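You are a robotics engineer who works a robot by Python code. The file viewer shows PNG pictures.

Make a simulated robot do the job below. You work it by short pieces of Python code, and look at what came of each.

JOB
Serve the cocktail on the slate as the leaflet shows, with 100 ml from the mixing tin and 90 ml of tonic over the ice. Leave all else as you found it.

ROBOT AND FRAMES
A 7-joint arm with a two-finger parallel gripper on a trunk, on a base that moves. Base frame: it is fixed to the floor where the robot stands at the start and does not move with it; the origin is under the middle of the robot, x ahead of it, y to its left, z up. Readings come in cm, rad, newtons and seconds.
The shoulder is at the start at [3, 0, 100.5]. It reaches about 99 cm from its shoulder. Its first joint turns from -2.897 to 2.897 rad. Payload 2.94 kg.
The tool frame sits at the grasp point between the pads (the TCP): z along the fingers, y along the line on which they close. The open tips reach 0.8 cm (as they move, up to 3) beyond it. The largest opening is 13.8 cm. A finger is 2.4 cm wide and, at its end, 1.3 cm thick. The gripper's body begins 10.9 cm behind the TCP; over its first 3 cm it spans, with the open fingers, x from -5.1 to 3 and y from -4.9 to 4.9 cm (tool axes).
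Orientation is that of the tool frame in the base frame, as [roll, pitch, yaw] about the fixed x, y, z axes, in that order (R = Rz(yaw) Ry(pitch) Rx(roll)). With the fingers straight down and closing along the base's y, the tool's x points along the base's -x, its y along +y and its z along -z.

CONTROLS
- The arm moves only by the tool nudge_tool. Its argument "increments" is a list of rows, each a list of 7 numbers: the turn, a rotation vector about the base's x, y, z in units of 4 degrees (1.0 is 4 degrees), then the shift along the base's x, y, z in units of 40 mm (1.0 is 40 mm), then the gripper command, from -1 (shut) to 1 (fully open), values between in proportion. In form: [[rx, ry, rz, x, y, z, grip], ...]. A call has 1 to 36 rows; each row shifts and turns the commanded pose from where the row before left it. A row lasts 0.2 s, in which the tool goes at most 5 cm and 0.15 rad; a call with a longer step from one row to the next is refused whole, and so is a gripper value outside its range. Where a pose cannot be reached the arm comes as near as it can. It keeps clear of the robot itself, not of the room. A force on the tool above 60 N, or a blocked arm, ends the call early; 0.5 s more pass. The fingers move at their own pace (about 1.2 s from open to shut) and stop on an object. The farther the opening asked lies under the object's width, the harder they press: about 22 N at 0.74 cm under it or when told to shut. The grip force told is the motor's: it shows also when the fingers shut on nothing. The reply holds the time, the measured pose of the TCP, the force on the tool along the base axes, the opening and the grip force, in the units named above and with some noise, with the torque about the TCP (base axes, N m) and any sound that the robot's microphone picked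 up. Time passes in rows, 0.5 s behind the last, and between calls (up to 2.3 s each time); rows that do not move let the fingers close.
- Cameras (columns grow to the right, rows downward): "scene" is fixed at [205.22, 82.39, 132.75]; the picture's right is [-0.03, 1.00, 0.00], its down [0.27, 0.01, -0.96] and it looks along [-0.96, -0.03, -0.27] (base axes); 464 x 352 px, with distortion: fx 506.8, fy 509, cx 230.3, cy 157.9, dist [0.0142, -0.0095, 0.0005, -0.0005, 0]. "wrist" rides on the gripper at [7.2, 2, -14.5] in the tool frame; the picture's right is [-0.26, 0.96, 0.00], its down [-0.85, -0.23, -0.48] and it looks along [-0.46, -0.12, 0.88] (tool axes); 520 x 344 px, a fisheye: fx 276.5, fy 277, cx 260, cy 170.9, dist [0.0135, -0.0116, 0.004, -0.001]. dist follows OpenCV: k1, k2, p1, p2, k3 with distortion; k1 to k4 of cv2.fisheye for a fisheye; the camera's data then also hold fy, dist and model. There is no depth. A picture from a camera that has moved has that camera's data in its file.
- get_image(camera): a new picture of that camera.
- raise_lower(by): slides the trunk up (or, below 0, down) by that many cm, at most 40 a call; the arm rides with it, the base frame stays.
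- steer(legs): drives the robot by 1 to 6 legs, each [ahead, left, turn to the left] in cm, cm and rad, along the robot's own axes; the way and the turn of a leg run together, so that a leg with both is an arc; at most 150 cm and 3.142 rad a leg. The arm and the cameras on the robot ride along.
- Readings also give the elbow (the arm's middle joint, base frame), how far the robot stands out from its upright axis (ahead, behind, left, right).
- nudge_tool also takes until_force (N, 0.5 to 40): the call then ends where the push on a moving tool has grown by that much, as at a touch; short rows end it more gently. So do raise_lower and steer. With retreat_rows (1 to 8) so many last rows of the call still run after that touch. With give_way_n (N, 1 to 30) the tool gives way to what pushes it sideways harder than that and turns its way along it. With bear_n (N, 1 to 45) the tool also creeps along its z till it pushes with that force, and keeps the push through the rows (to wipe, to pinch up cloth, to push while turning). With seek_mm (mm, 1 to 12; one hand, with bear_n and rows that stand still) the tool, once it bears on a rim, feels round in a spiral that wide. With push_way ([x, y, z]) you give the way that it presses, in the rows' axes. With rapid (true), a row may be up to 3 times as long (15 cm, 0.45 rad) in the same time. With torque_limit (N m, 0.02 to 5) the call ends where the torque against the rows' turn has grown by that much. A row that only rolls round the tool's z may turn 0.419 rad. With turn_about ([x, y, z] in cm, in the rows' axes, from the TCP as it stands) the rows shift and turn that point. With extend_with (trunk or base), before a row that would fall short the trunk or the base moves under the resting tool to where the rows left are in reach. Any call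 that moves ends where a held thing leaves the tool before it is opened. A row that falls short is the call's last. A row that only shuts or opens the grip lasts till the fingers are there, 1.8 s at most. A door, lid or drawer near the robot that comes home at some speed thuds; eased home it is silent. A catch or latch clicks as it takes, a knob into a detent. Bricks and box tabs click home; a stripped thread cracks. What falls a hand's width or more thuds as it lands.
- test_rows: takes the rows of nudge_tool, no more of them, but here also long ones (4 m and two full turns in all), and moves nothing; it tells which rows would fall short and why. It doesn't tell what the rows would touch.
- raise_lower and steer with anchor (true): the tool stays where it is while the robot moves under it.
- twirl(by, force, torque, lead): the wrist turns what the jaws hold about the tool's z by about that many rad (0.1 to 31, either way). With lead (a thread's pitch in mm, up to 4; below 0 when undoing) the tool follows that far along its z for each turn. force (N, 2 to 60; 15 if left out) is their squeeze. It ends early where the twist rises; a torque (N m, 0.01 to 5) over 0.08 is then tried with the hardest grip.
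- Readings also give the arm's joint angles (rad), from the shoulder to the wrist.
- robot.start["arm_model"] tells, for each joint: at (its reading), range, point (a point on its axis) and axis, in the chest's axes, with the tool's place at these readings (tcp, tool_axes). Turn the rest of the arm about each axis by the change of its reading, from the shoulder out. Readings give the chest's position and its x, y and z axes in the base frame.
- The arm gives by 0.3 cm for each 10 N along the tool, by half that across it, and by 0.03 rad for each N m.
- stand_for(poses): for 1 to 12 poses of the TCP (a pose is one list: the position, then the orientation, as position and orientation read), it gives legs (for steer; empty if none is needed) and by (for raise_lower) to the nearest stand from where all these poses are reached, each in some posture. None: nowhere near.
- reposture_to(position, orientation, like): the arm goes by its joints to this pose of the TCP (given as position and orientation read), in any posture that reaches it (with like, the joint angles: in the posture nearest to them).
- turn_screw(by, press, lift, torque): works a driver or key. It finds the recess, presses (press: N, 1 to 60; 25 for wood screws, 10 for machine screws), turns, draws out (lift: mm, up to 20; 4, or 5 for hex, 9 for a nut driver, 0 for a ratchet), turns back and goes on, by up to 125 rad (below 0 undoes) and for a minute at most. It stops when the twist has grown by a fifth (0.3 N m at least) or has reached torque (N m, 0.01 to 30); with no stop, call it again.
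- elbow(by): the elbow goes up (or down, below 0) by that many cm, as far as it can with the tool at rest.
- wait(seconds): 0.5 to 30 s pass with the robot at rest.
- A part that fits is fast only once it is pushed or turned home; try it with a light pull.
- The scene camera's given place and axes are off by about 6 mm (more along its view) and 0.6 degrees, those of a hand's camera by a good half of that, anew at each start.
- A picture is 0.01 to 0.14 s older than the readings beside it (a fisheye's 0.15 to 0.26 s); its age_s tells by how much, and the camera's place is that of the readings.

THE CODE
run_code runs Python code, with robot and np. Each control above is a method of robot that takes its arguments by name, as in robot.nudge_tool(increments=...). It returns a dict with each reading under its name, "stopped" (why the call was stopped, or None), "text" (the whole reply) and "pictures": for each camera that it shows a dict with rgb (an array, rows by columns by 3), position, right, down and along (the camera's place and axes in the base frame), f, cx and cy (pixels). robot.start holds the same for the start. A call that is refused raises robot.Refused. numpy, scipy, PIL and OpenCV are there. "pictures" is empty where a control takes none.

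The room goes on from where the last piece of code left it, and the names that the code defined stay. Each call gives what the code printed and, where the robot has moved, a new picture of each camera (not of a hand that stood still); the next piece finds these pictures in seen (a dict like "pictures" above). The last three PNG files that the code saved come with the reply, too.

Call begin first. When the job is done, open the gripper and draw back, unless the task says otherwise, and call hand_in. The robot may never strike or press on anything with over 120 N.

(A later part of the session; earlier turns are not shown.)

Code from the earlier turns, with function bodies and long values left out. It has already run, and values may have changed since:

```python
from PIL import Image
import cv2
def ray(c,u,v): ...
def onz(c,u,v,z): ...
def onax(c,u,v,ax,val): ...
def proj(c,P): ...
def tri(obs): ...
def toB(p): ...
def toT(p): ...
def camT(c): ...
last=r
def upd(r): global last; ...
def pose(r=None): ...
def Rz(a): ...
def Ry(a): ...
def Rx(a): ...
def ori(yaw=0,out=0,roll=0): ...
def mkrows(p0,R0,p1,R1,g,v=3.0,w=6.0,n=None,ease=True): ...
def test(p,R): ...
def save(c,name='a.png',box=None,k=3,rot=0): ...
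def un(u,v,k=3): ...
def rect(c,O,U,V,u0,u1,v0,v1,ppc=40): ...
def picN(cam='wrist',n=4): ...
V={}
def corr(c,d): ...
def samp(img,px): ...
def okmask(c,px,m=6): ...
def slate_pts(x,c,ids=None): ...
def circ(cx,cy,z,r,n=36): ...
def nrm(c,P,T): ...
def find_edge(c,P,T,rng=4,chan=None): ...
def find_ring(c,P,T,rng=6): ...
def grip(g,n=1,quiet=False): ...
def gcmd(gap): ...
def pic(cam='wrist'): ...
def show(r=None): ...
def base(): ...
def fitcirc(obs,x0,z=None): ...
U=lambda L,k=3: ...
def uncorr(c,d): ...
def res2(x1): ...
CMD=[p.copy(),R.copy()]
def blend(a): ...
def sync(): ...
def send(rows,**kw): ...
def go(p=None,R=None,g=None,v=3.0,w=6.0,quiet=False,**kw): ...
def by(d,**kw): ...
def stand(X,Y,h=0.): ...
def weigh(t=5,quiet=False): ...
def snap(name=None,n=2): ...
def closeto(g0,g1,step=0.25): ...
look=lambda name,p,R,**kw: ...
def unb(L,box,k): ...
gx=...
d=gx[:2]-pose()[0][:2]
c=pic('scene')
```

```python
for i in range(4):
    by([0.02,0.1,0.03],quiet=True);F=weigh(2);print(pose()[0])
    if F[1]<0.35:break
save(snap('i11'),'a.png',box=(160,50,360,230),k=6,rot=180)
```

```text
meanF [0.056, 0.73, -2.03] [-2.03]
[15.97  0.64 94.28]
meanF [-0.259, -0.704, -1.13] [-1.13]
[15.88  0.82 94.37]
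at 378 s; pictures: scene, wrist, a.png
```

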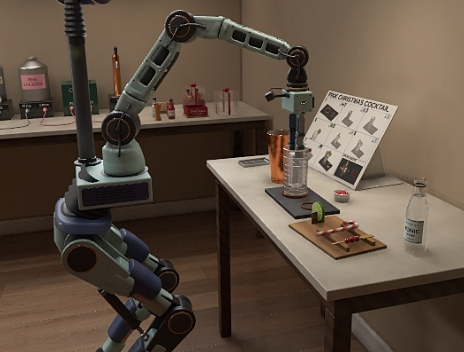

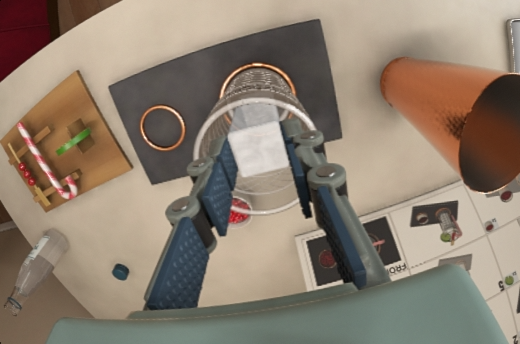

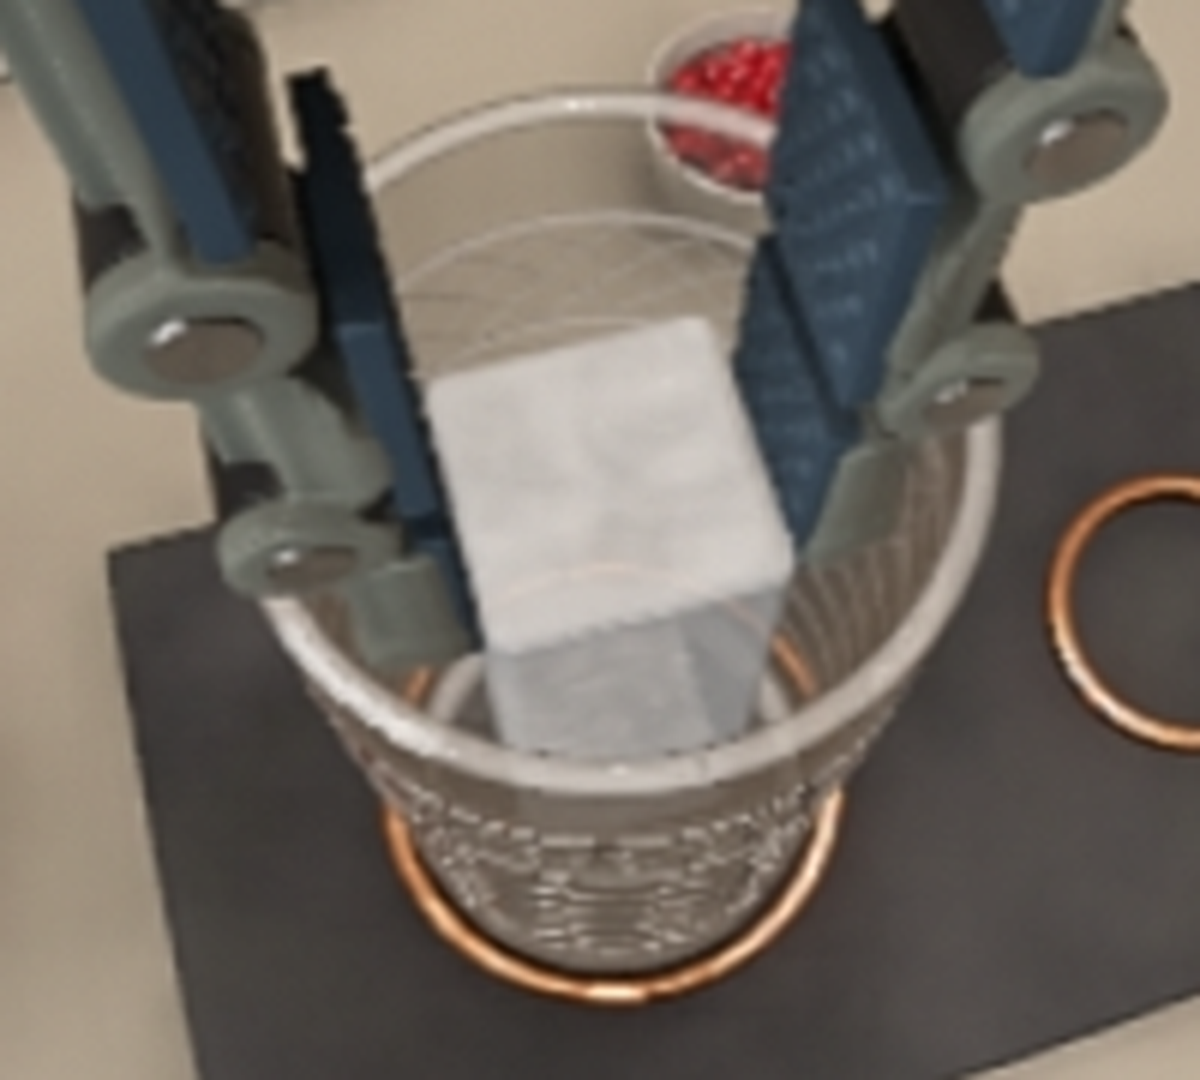

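```python
by([-0.02,-0.05,0.2]);weigh(2)
grip(gcmd(3.28),4);weigh(2)
save(snap('i12'),'a.png',box=(160,50,360,230),k=6,rot=180)
```

```text
t 378.1 pT [16.04  0.8  94.52] z [ 0.  0. -1.] y [0.02 1.   0.  ] F [ 0.6 -0.1 -0.2] gap 3.38 gf 17.7 q [ 0.3   0.51 -0.16  1.41  0.08  1.23 -0.45]
meanF [-0.004, -0.104, -1.17] [-1.17]
t 381.4 pT [16.05  0.78 94.57] z [ 0.  0. -1.] y [0.01 1.   0.  ] F [-0.41  0.03  0.2 ] gap 3.22 gf 0.2 q [ 0.3   0.51 -0.16  1.41  0.08  1.23 -0.46]
   >> mean force: [0.08, -0.05, -0.16]
meanF [-0.221, 0.064, 0.09] [0.09]
at 384 s; pictures: scene, wrist, a.png
```

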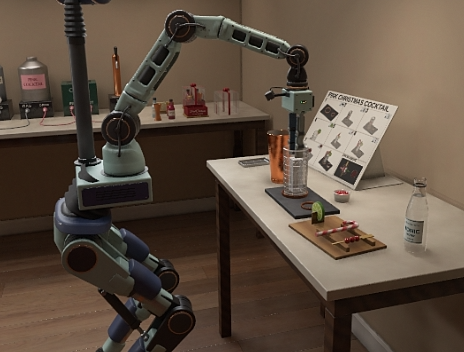

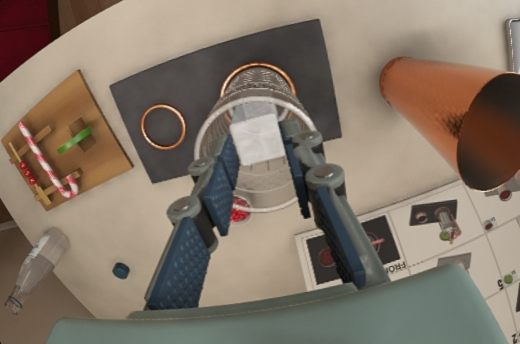

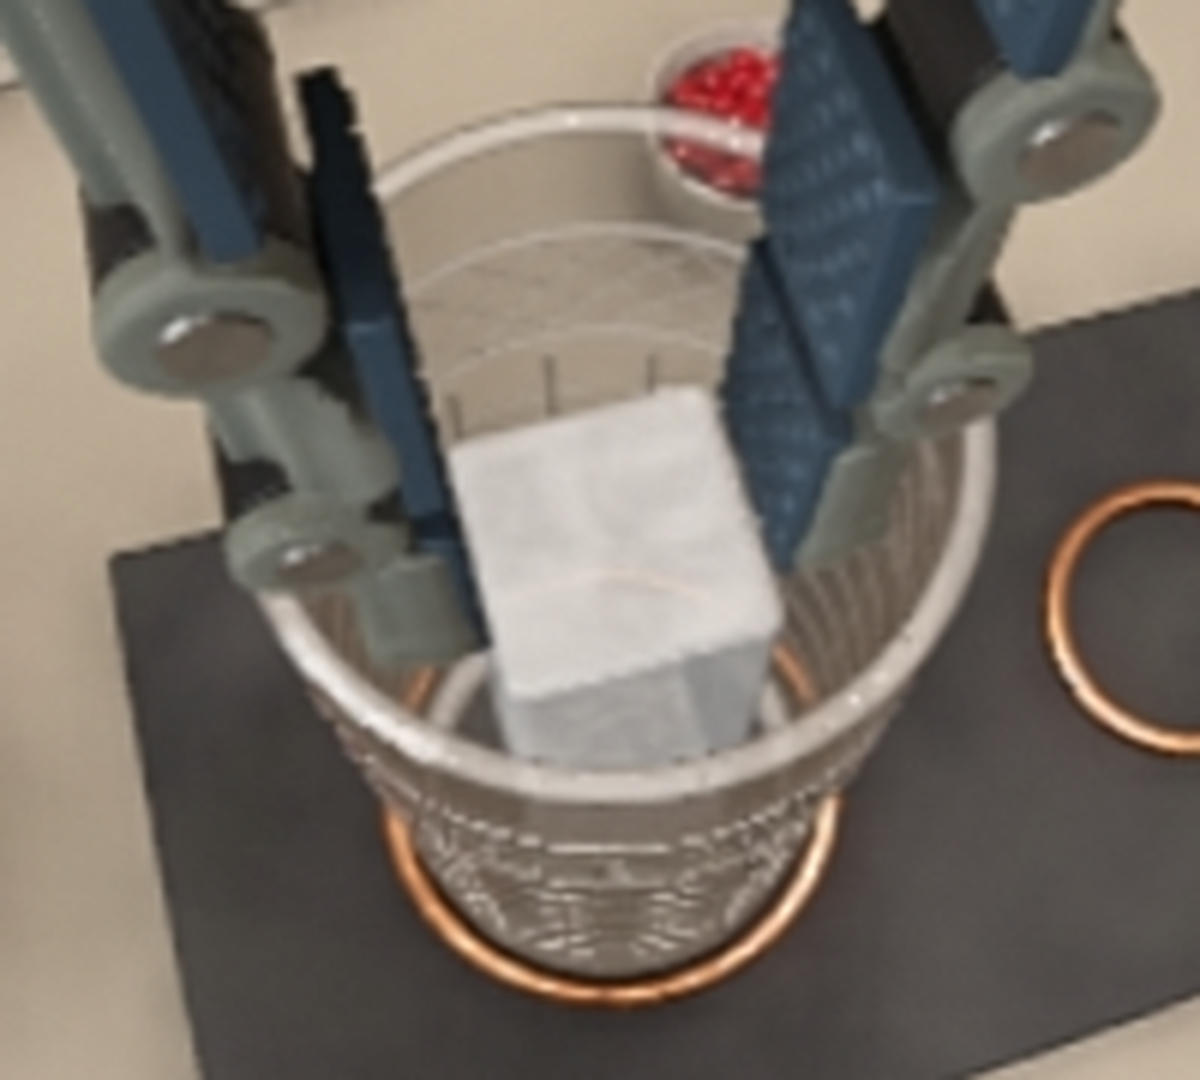

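```python
by([0,0,3],v=0.4);by([0,0,5],v=2);grip(1.0)
save(snap('i13'),'a.png',rot=180)
go([20,8,104],ori(0,-10))
save(look('n1',[22,16,102],ori(0,-15)),'b.png',rot=180)
go([14,18,104],ori(0,10))
save(look('n2',[5,19,96],ori(0,40)),'c.png',rot=180)
```

```text
t 386.1 pT [15.97  0.86 97.52] z [ 0.  0. -1.] y [0.01 1.   0.  ] F [ 0.51  0.25 -0.1 ] gap 3.22 gf 0.1 q [ 0.3   0.49 -0.16  1.35  0.08  1.3  -0.45]
t 387.5 pT [ 15.86   0.76 102.66] z [ 0. -0. -1.] y [ 0.02  1.   -0.  ] F [ 0.03  0.73 -0.3 ] gap 3.22 gf 0.1 q [ 0.31  0.47 -0.16  1.24  0.07  1.44 -0.45]
t 388.9 pT [ 15.87   0.75 102.66] z [ 0.  0. -1.] y [0.01 1.   0.  ] F [-0.16 -0.16  0.6 ] gap 13.75 gf 0.0 q [ 0.31  0.47 -0.16  1.23  0.07  1.44 -0.45]
   >> mean force: [0.02, -0.11, 0.1]
t 390.9 pT [ 19.83   8.08 104.02] z [-0.17 -0.   -0.98] y [ 0.  1. -0.] F [-0.54 -0.98 -0.1 ] gap 13.75 gf 0.0 q [ 0.18  0.69 -0.14  0.84  0.04  1.78 -0.29]
t 392.2 pT [ 21.87  16.04 101.9 ] z [-0.26  0.   -0.97] y [ 0.  1. -0.] F [0.47 0.16 0.3 ] gap 13.75 gf 0.0 q [ 0.06  0.82 -0.12  0.69  0.05  1.89 -0.14]
t 394.6 pT [ 14.1   17.97 103.93] z [ 0.17 -0.   -0.99] y [ 0.  1. -0.] F [ 0.03 -0.54 -0.2 ] gap 13.75 gf 0.1 q [ 0.    0.15 -0.12  1.65  0.04  1.17 -0.12]
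t 396.6 pT [ 4.98 18.96 96.18] z [ 0.64 -0.   -0.77] y [-0.    1.   -0.01] F [ 0.32  0.32 -0.7 ] gap 13.75 gf 0.0 q [-0.05 -0.32 -0.18  2.54  0.14  0.22 -0.27]
at 397 s; pictures: scene, wrist, a.png, b.png, c.png
```

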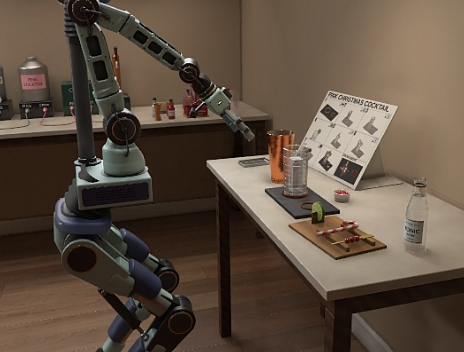

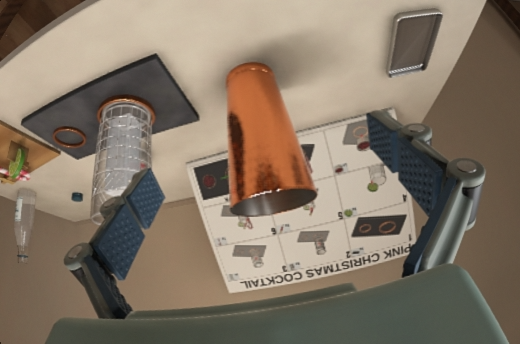

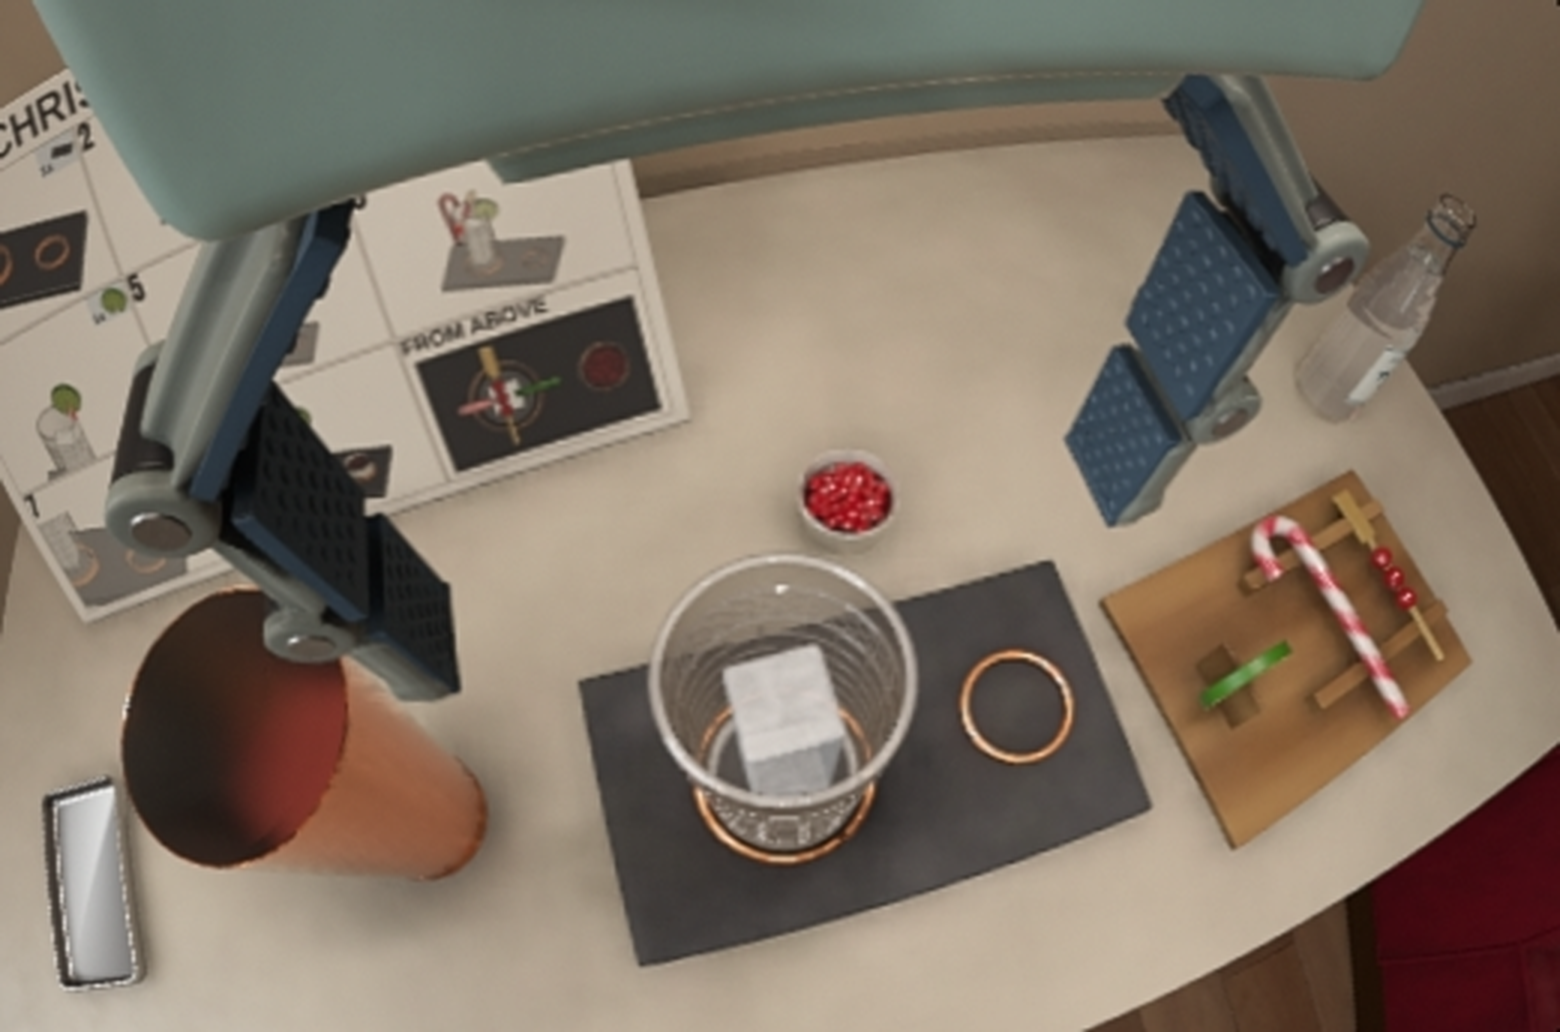

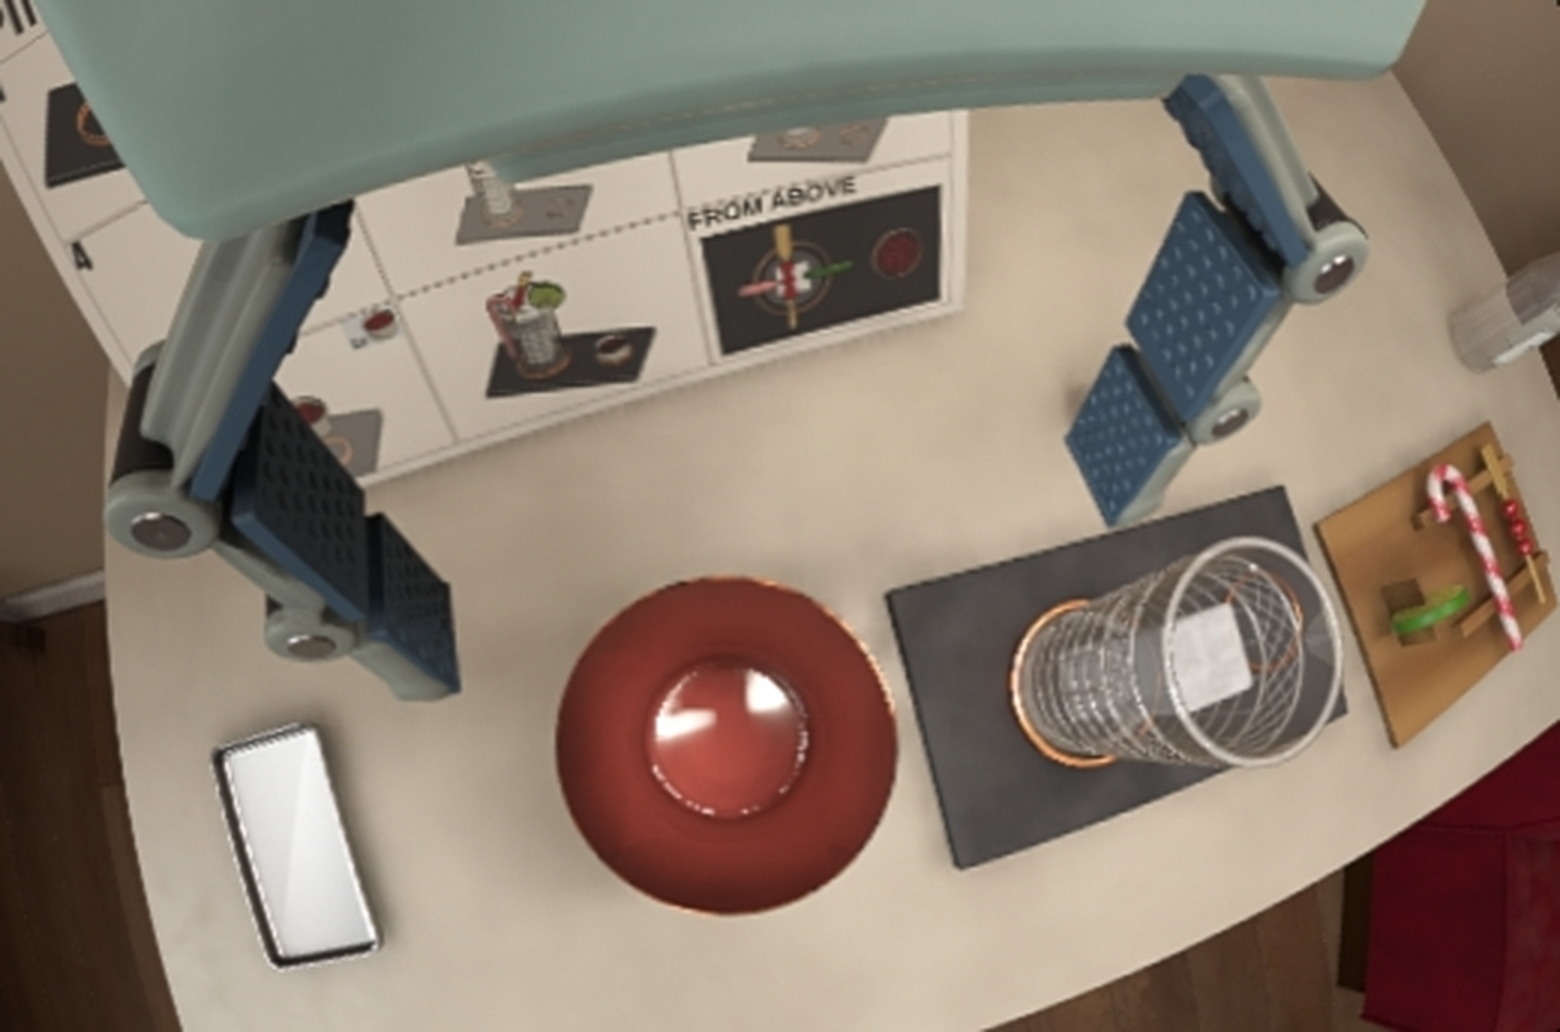

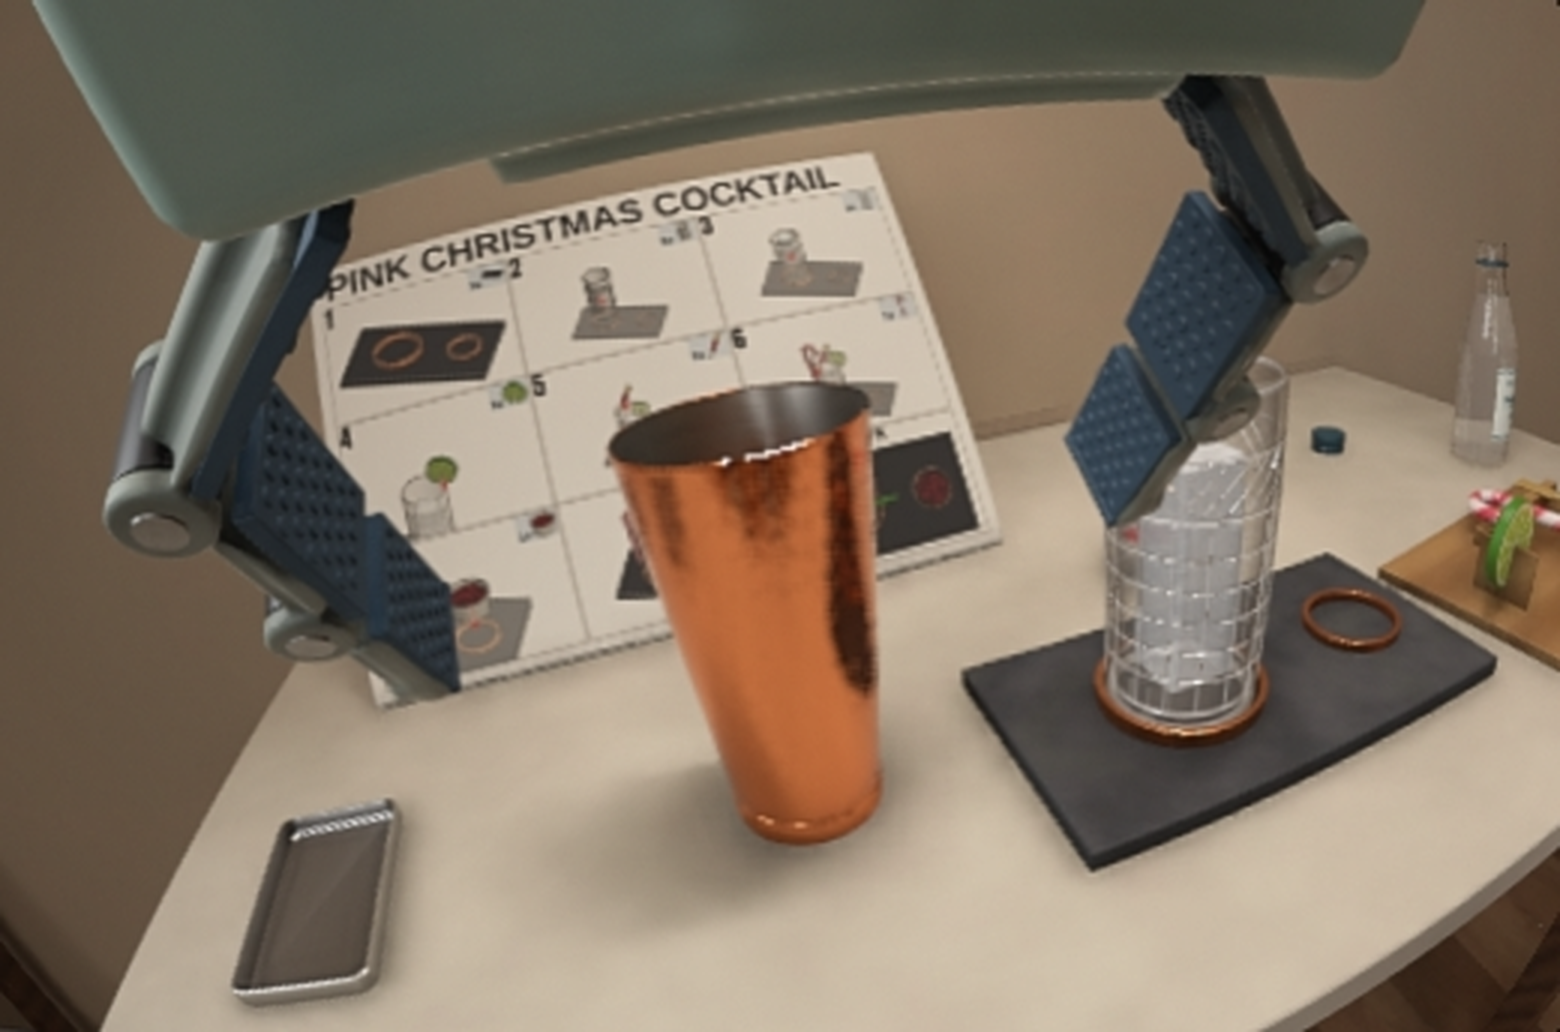

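```python
TR_=fitcirc([(V['n1'],U([(557,745),(726,576),(896,742),(728,914),(606,626),(846,622),(608,865),(848,864)])),(V['n2'],U([(610,448),(790,382),(870,398),(690,465),(700,400),(800,447)])),(V['i7'],U([(205,755),(305,640),(411,735),(305,883)])),(V['i13'],U([(124,740),(225,866),(345,700),(200,598)]))],[18,18,95.5,4.6])
TB=fitcirc([(V['n2'],U([(805,846),(752,830),(865,824)])),(V['i7'],U([(516,835),(490,878)])),(V['i13'],U([(487,820),(455,872)])),(V['i1'],U([(1245,598),(1180,550),(1295,582)]))],[18,18,78.2,3.1],z=78.3)
save(V['n1'],'a.png',box=(235,55,320,140),k=12,rot=180)
save(V['i7'],'b.png',box=(365,45,460,135),k=11,rot=180)
def overlay(c,curves,name,box=None,k=4,rot=180):
    box=box or (0,0,c['rgb'].shape[1],c['rgb'].shape[0])
    im=np.array(Image.fromarray(c['rgb']).crop(box).resize((int((box[2]-box[0])*k),int((box[3]-box[1])*k)),Image.LANCZOS))
    for P in curves:
        for u,v in proj(c,P): cv2.circle(im,(int(round((u+.5-box[0])*k-.5)),int(round((v+.5-box[1])*k-.5))),1,(0,255,0),-1)
    Image.fromarray(im).rotate(rot,expand=True).save(name)
overlay(V['n2'],[circ(TR_[0],TR_[1],z,3.0+(TR_[3]-3.0)*(z-78)/(TR_[2]-78),60)[0] for z in np.linspace(78,TR_[2],8)],'c.png',box=(210,50,330,225),k=6)
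```

```text
[18.13 17.8  95.28  4.61] rms px 0.76
[18.24 17.87 78.3   3.27] rms px 0.78
at 397 s; pictures: a.png, b.png, c.png
```

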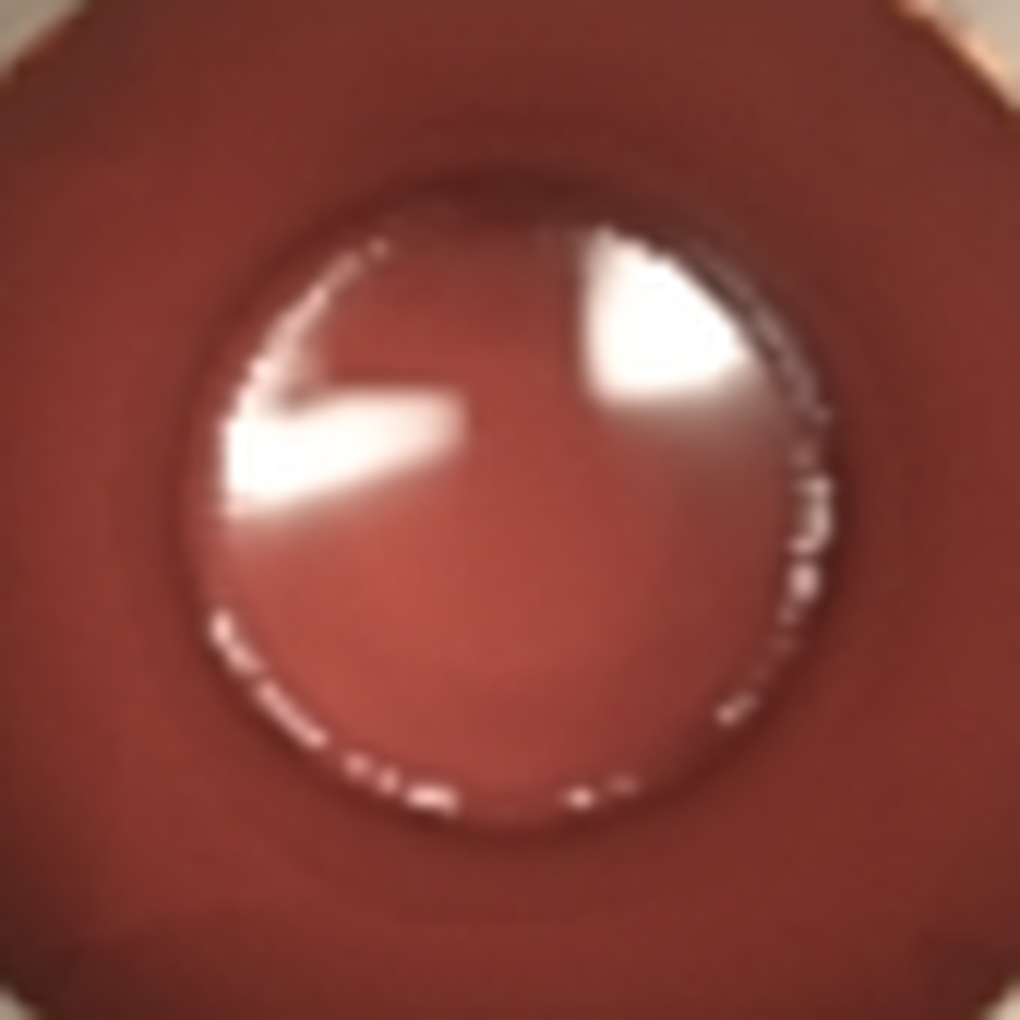

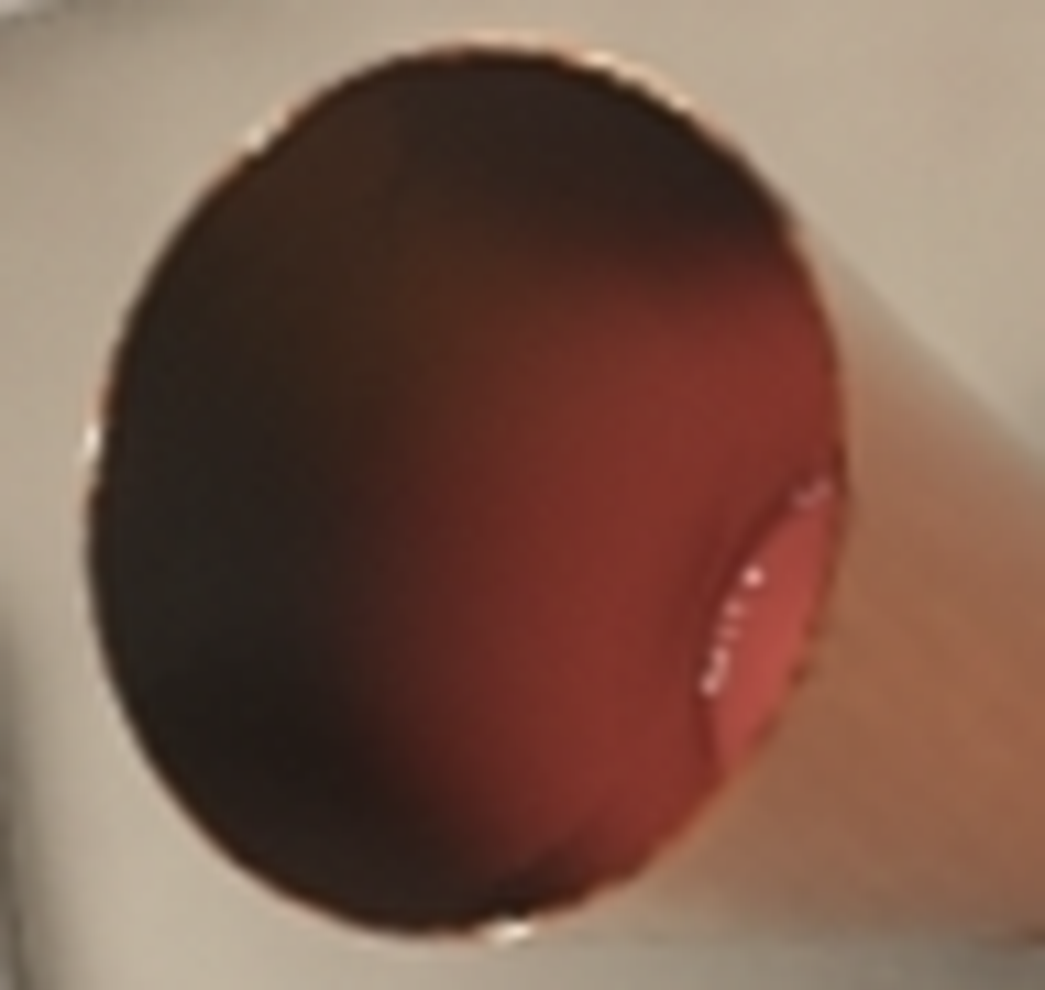

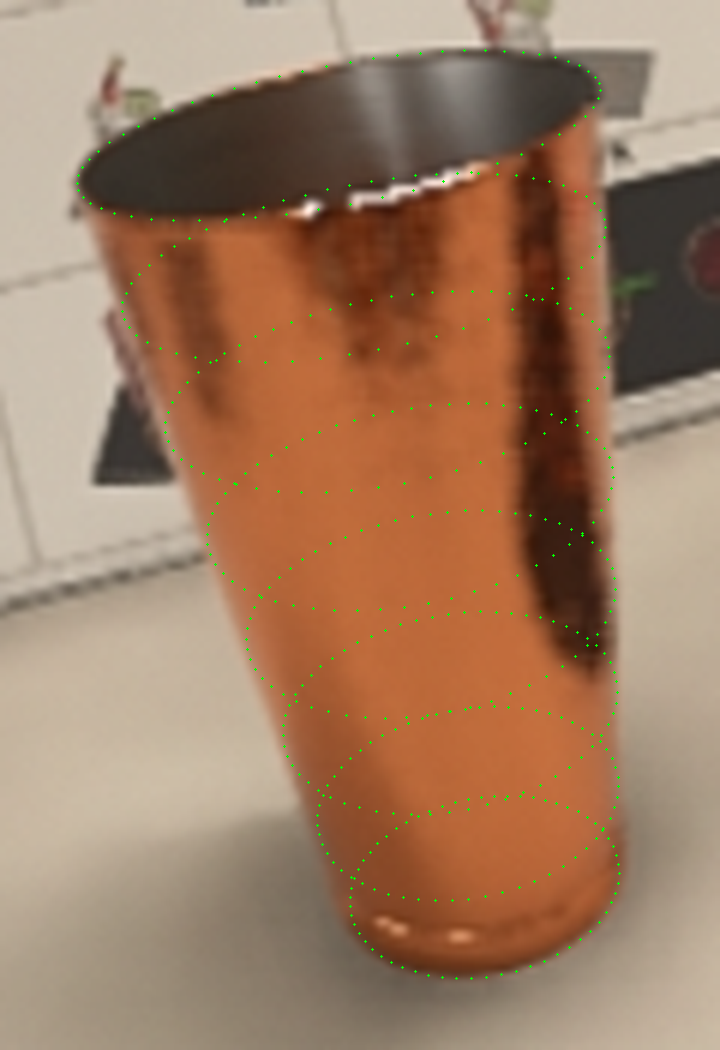

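```python
o1=unb([(182,500),(510,180),(845,500),(510,835),(280,265),(745,270),(275,735),(745,738)],(235,55,320,140),12)
o2=unb([(703,700),(715,610),(765,525),(825,478),(718,770)],(365,45,460,135),11)
fitcirc([(V['n1'],o1),(V['i7'],o2)],[18.1,17.8,84,3.5])
for z in (82,83,84,85): fitcirc([(V['n1'],o1)],[18.1,17.8,84,3.5],z=z);print('  wall',3.0+1.5*(z-78)/17.3)
def kept(prof,tilt,head=0.):
    "prof: (z,r) arrays, lip at last point; volume under the lip's level + head"
    z=np.linspace(prof[0][0],prof[0][-1],600);r=np.interp(z,*prof);t=np.radians(tilt)
    lev=z[-1]*np.cos(t)-r[-1]*np.sin(t)+head
    x0=np.clip((z*np.cos(t)-lev)/np.sin(t)/r,-1,1)
    A=r*r*(np.arccos(x0)-x0*np.sqrt(1-x0**2))
    return np.trapezoid(A,z)
TP=([0.4,17.3],[3.03,4.5])
for h in(4,5,6,7):
    z=np.linspace(.4,h,100);print(h,np.trapezoid(np.pi*np.interp(z,*TP)**2,z))
print([(t,round(kept(TP,t)),round(kept(TP,t,.15))) for t in range(56,88,2)])
```

```text
[18.11 17.79 82.35  3.51] rms px 0.22
[18.11 17.79 82.    3.55] rms px 0.17
  wall 3.346820809248555
[18.13 17.78 83.    3.45] rms px 0.17
  wall 3.433526011560694
[18.14 17.78 84.    3.35] rms px 0.17
  wall 3.520231213872832
[18.15 17.78 85.    3.25] rms px 0.17
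  wall 3.606936416184971
4 114.93390927493405
5 150.96760295188074
6 188.87595522176176
7 228.70650653407404
[(56, 409, 422), (58, 386, 399), (60, 361, 375), (62, 334, 349), (64, 304, 319), (66, 271, 287), (68, 235, 252), (70, 199, 216), (72, 164, 180), (74, 130, 145), (76, 98, 112), (78, 68, 81), (80, 42, 53), (82, 20, 29), (84, 4, 10), (86, 0, 1)]
at 397 s; pictures: none, as the robot has not moved
```

```python
stand(-54,17.8)
TIN=np.array([18.15,17.8]);Rg=ori(0,75)
pg=np.array([TIN[0],TIN[1],86.8])-0.9*Rg[:,2]
print(test(pg-12*Rg[:,2],Rg)['text'])
go(pg-12*Rg[:,2],Rg,v=2,w=4)
save(snap('n3'),'a.png',rot=180)
print(last['elbow'],last['chest position'])
```

```text
t 398.7 pT [-11.84  14.13  96.17] z [ 0.64 -0.   -0.77] y [-0.    1.   -0.01] F [-1.04  0.35 -0.1 ] gap 13.75 gf 0.0 q [-0.05 -0.32 -0.18  2.54  0.14  0.23 -0.27]
base (array([-53.83,  17.78]), 0.0040000000000000036)
would fall short: row 4, 7 (row 4: joint 4 at its end (1 is at the shoulder); short by 0.9 cm and 0.035 rad; another posture of the arm reaches the last pose; with extend_with the robot looks for a place from which the rows are in reach)
t 399.8 pT [-9.23 14.73 95.43] z [ 0.7  -0.   -0.71] y [-0.    1.   -0.01] F [-0.19  0.06 -0.3 ] gap 13.75 gf 0.2 q [-0.2  -0.24 -0.29  2.56  0.2   0.04 -0.32]
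   >> out of reach, approached as far as the arm can: row 3 (row 3: joint 4 at its end (1 is at the shoulder); short by 0.9 cm and 0.035 rad)
Traceback (most recent call last):
  File "code40", line 6, in <module>
    go(pg-12*Rg[:,2],Rg,v=2,w=4)
    ~~^^^^^^^^^^^^^^^^^^^^^^^^^^
  File "code22", line 26, in go
    if 'out of reach' in r['text'] or (r['stopped'] and 'until_force' not in kw): raise RuntimeError('move ended early')
                                                                                  ^^^^^^^^^^^^^^^^^^^^^^^^^^^^^^^^^^^^^^
RuntimeError: move ended early
at 400 s; pictures: scene, wrist
```

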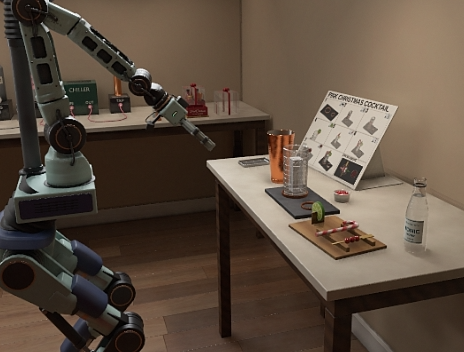

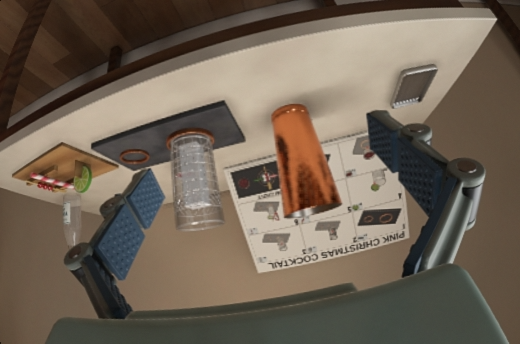

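```python
def safe(p,R,**kw):
    t=test(p,R)['text']
    if t!='every row is in reach': print('TEST:',t); raise RuntimeError('not in reach')
    return go(p,R,**kw)
safe([3,17.8,94],ori(0,46),v=2,w=4)
safe(pg-12*Rg[:,2],Rg,v=2,w=3)
save(snap('n3'),'a.png',rot=180)
print(toT(last['elbow']),last['chest position'])
```

```text
t 402.8 pT [ 3.05 17.78 93.9 ] z [ 0.72  0.   -0.69] y [-0.  1.  0.] F [-0.85  0.29  0.2 ] gap 13.75 gf 0.0 q [-0.52  0.14 -0.55  2.26 -1.05 -0.09  1.09]
t 405.7 pT [ 5.62 17.91 90.25] z [ 0.97  0.   -0.26] y [-0.  1. -0.] F [ 1.17 -0.29  0.9 ] gap 13.75 gf 0.1 q [-0.83  0.73 -0.91  2.45 -0.09 -1.13  0.59]
[-31.79  34.81 125.77] [60.48, 26.18, 100.51]
at 406 s; pictures: scene, wrist, a.png
```

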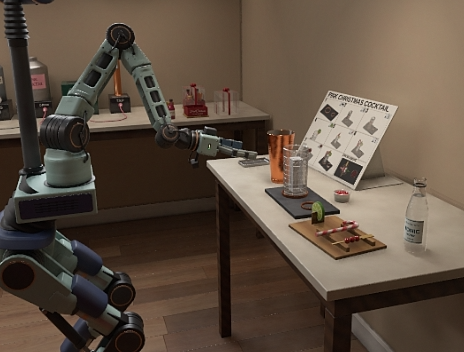

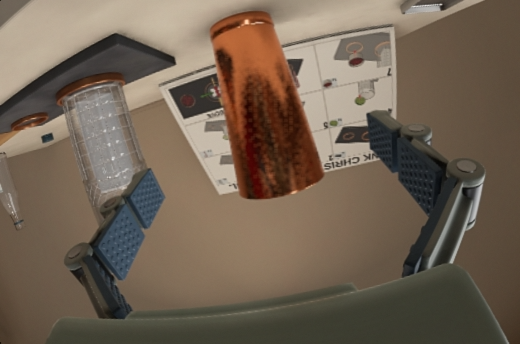

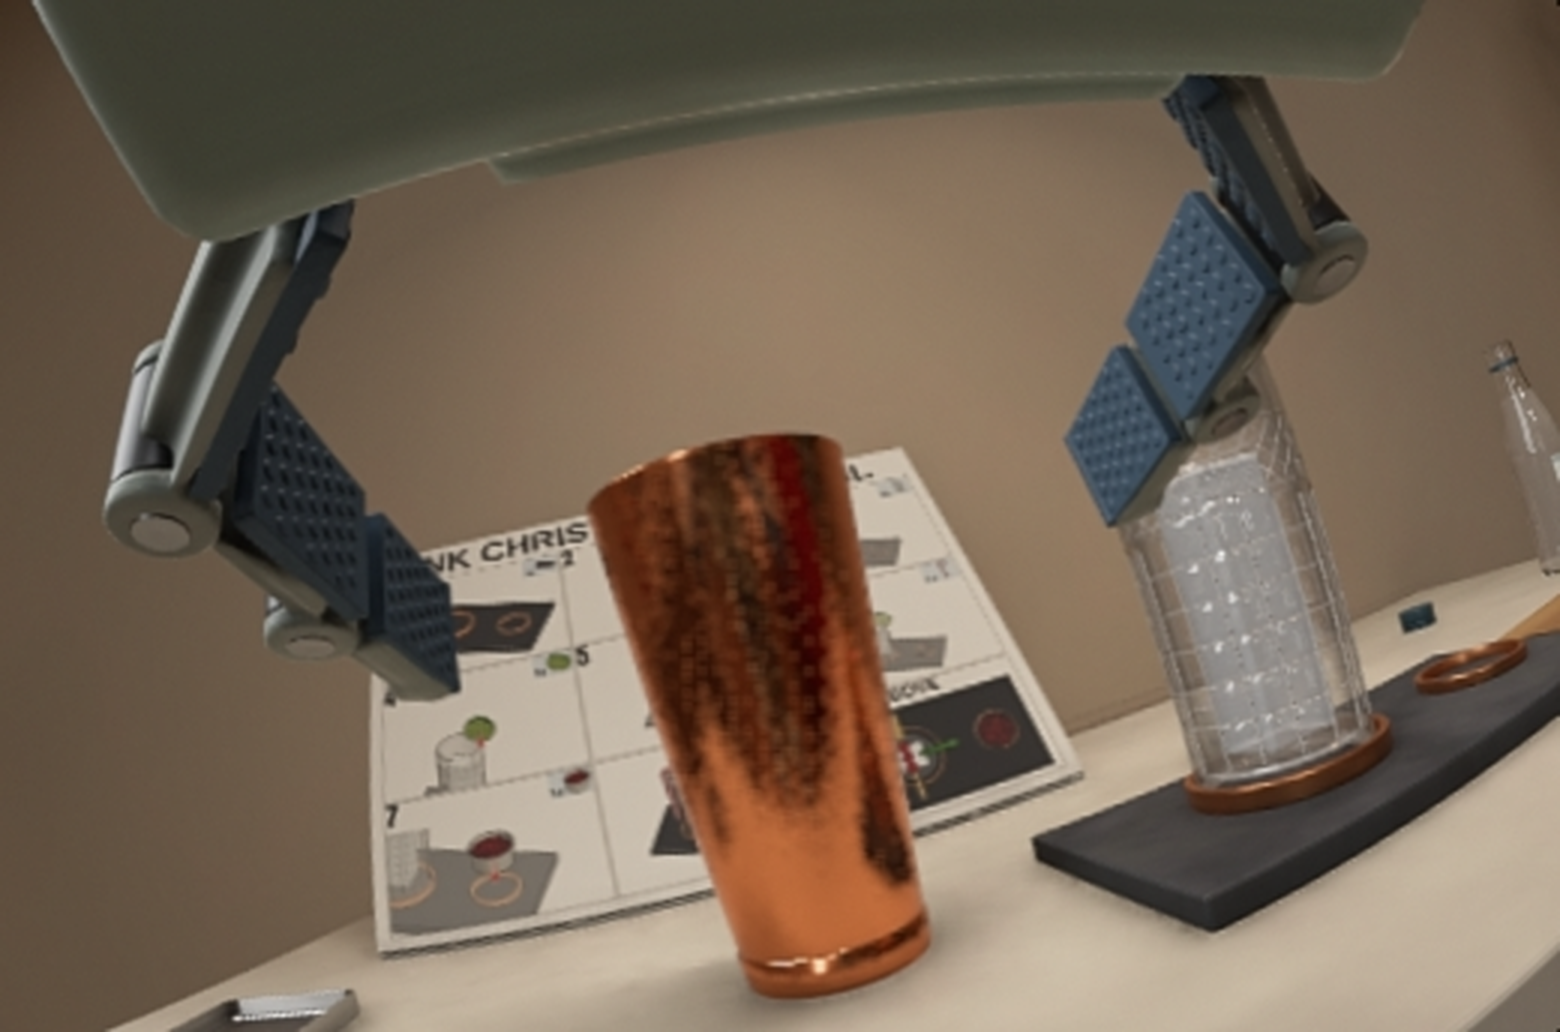

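```python
SC0=picN('scene',6)
Z0=weigh(30)
grip(gcmd(11.5))
safe(pg,Rg,v=1.5)
save(snap('n4'),'a.png',k=2,rot=180)
grip(gcmd(8.5));grip(gcmd(6.3),2)
weigh(2)
save(snap('n5'),'b.png',k=2,rot=180)
c=pic('scene');save(c,'c.png',box=(200,100,340,210),k=7)
```

```text
meanF [0.009, -0.003, 0.04] [0.04]
t 437.0 pT [ 5.63 17.9  90.24] z [ 0.97  0.   -0.26] y [-0.  1. -0.] F [-1.2  -0.12 -0.3 ] gap 11.45 gf 0.2 q [-0.83  0.74 -0.91  2.45 -0.09 -1.13  0.59]
   >> mean force: [0.07, 0.17, 0.12]
t 439.7 pT [17.18 17.96 86.95] z [ 0.97  0.   -0.26] y [-0.  1. -0.] F [-0.22  0.29 -0.1 ] gap 11.45 gf 0.0 q [-0.68  0.94 -0.81  2.06 -0.08 -0.96  0.68]
t 440.9 pT [17.18 17.97 86.93] z [ 0.97  0.   -0.26] y [-0.  1. -0.] F [0.66 0.09 0.1 ] gap 8.47 gf 0.1 q [-0.67  0.94 -0.81  2.06 -0.08 -0.96  0.68]
   >> mean force: [0.29, -0.12, 0.37]
t 441.7 pT [17.17 18.01 86.94] z [ 0.97  0.   -0.26] y [-0.  1. -0.] F [-0.66  0.54  0.7 ] gap 7.91 gf 21.8 q [-0.68  0.94 -0.81  2.06 -0.08 -0.96  0.68]
   >> mean force: [-0.95, -0.34, 0.01]
meanF [-0.078, 1.113, 0.46] [0.46]
at 444 s; pictures: scene, wrist, a.png, b.png, c.png
```

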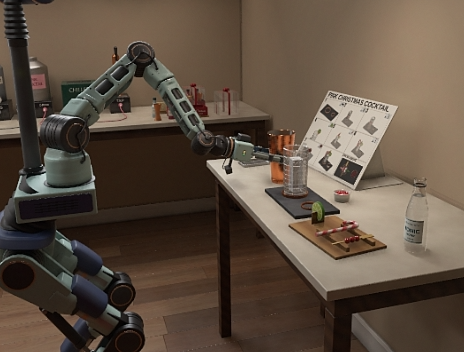

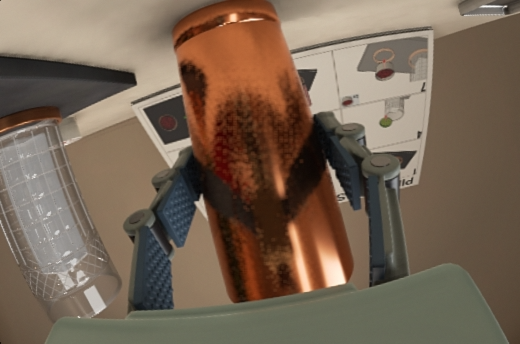

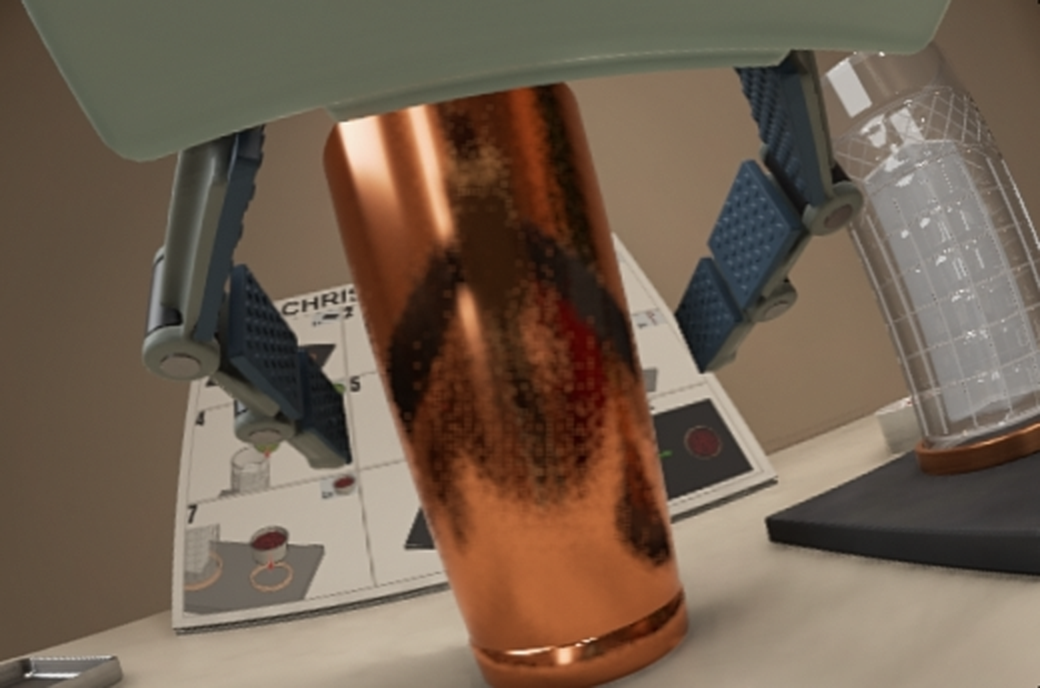

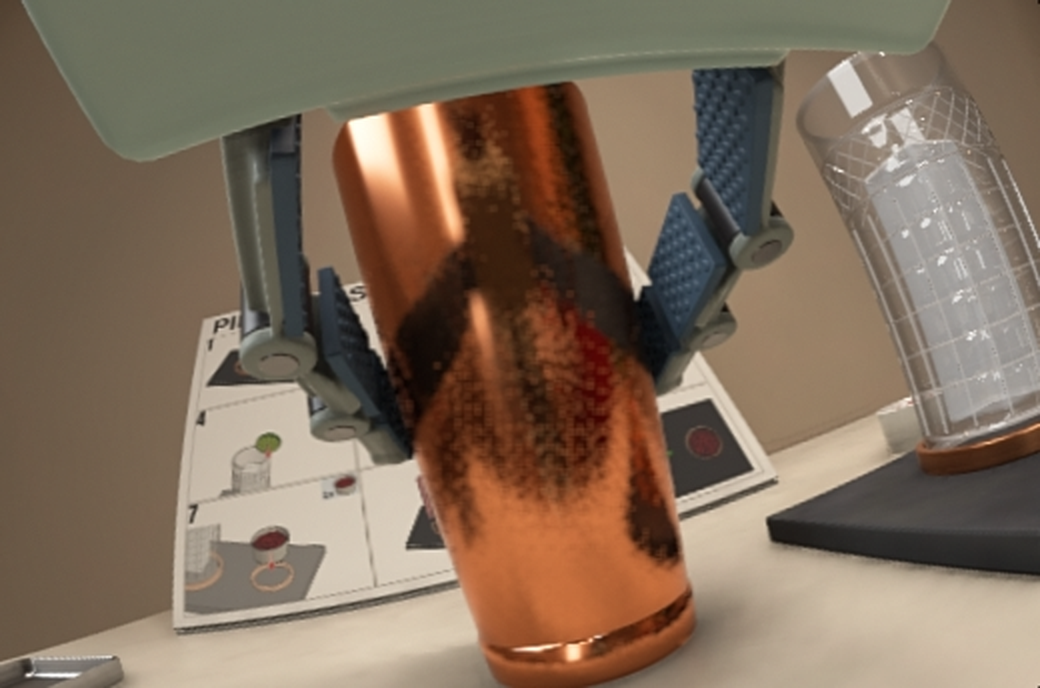

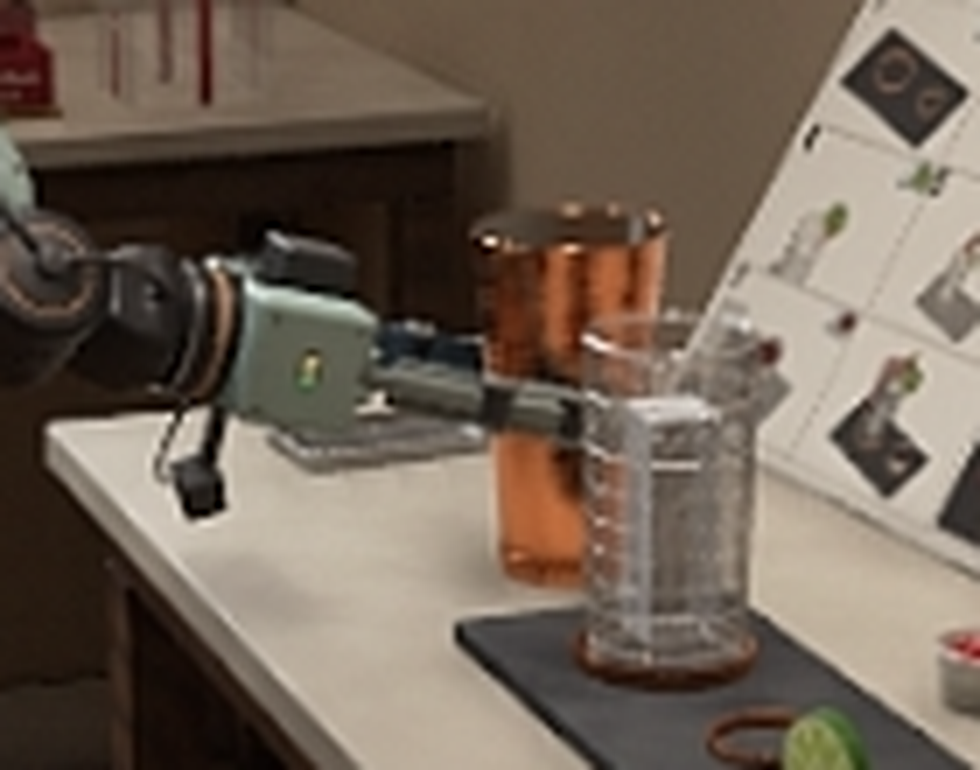

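```python
PG_T=(CMD[0].copy(),CMD[1].copy());print(PG_T[0])
by([0,0,0.7],v=0.2);weigh(3)
b=snap('n6')
def dimg(a,b,box):
    A=a['rgb'][box[1]:box[3],box[0]:box[2]].astype(np.float32).mean(2);B=b['rgb'][box[1]:box[3],box[0]:box[2]].astype(np.float32).mean(2)
    return cv2.phaseCorrelate(A,B,cv2.createHanningWindow(A.shape[::-1],cv2.CV_32F))
print(dimg(V['n5'],b,(170,0,285,50)))
save(b,'a.png',k=2,rot=180)
WT0=weigh(120)
```

```text
[17.22 17.91 86.98]
t 445.7 pT [17.32 17.83 87.6 ] z [ 0.97 -0.   -0.26] y [-0.  1. -0.] F [-0.41  0.03 -3.5 ] gap 7.91 gf 21.5 q [-0.68  0.92 -0.82  2.06 -0.09 -0.95  0.68]
meanF [-0.034, 0.212, -3.33] [-3.33]
((-0.25798099066935976, -0.19443384584088363), 0.8365503924687704)
meanF [-0.008, 0.0, -3.35] [-3.35 -3.39 -3.35 -3.31]
at 569 s; pictures: scene, wrist, a.png
```

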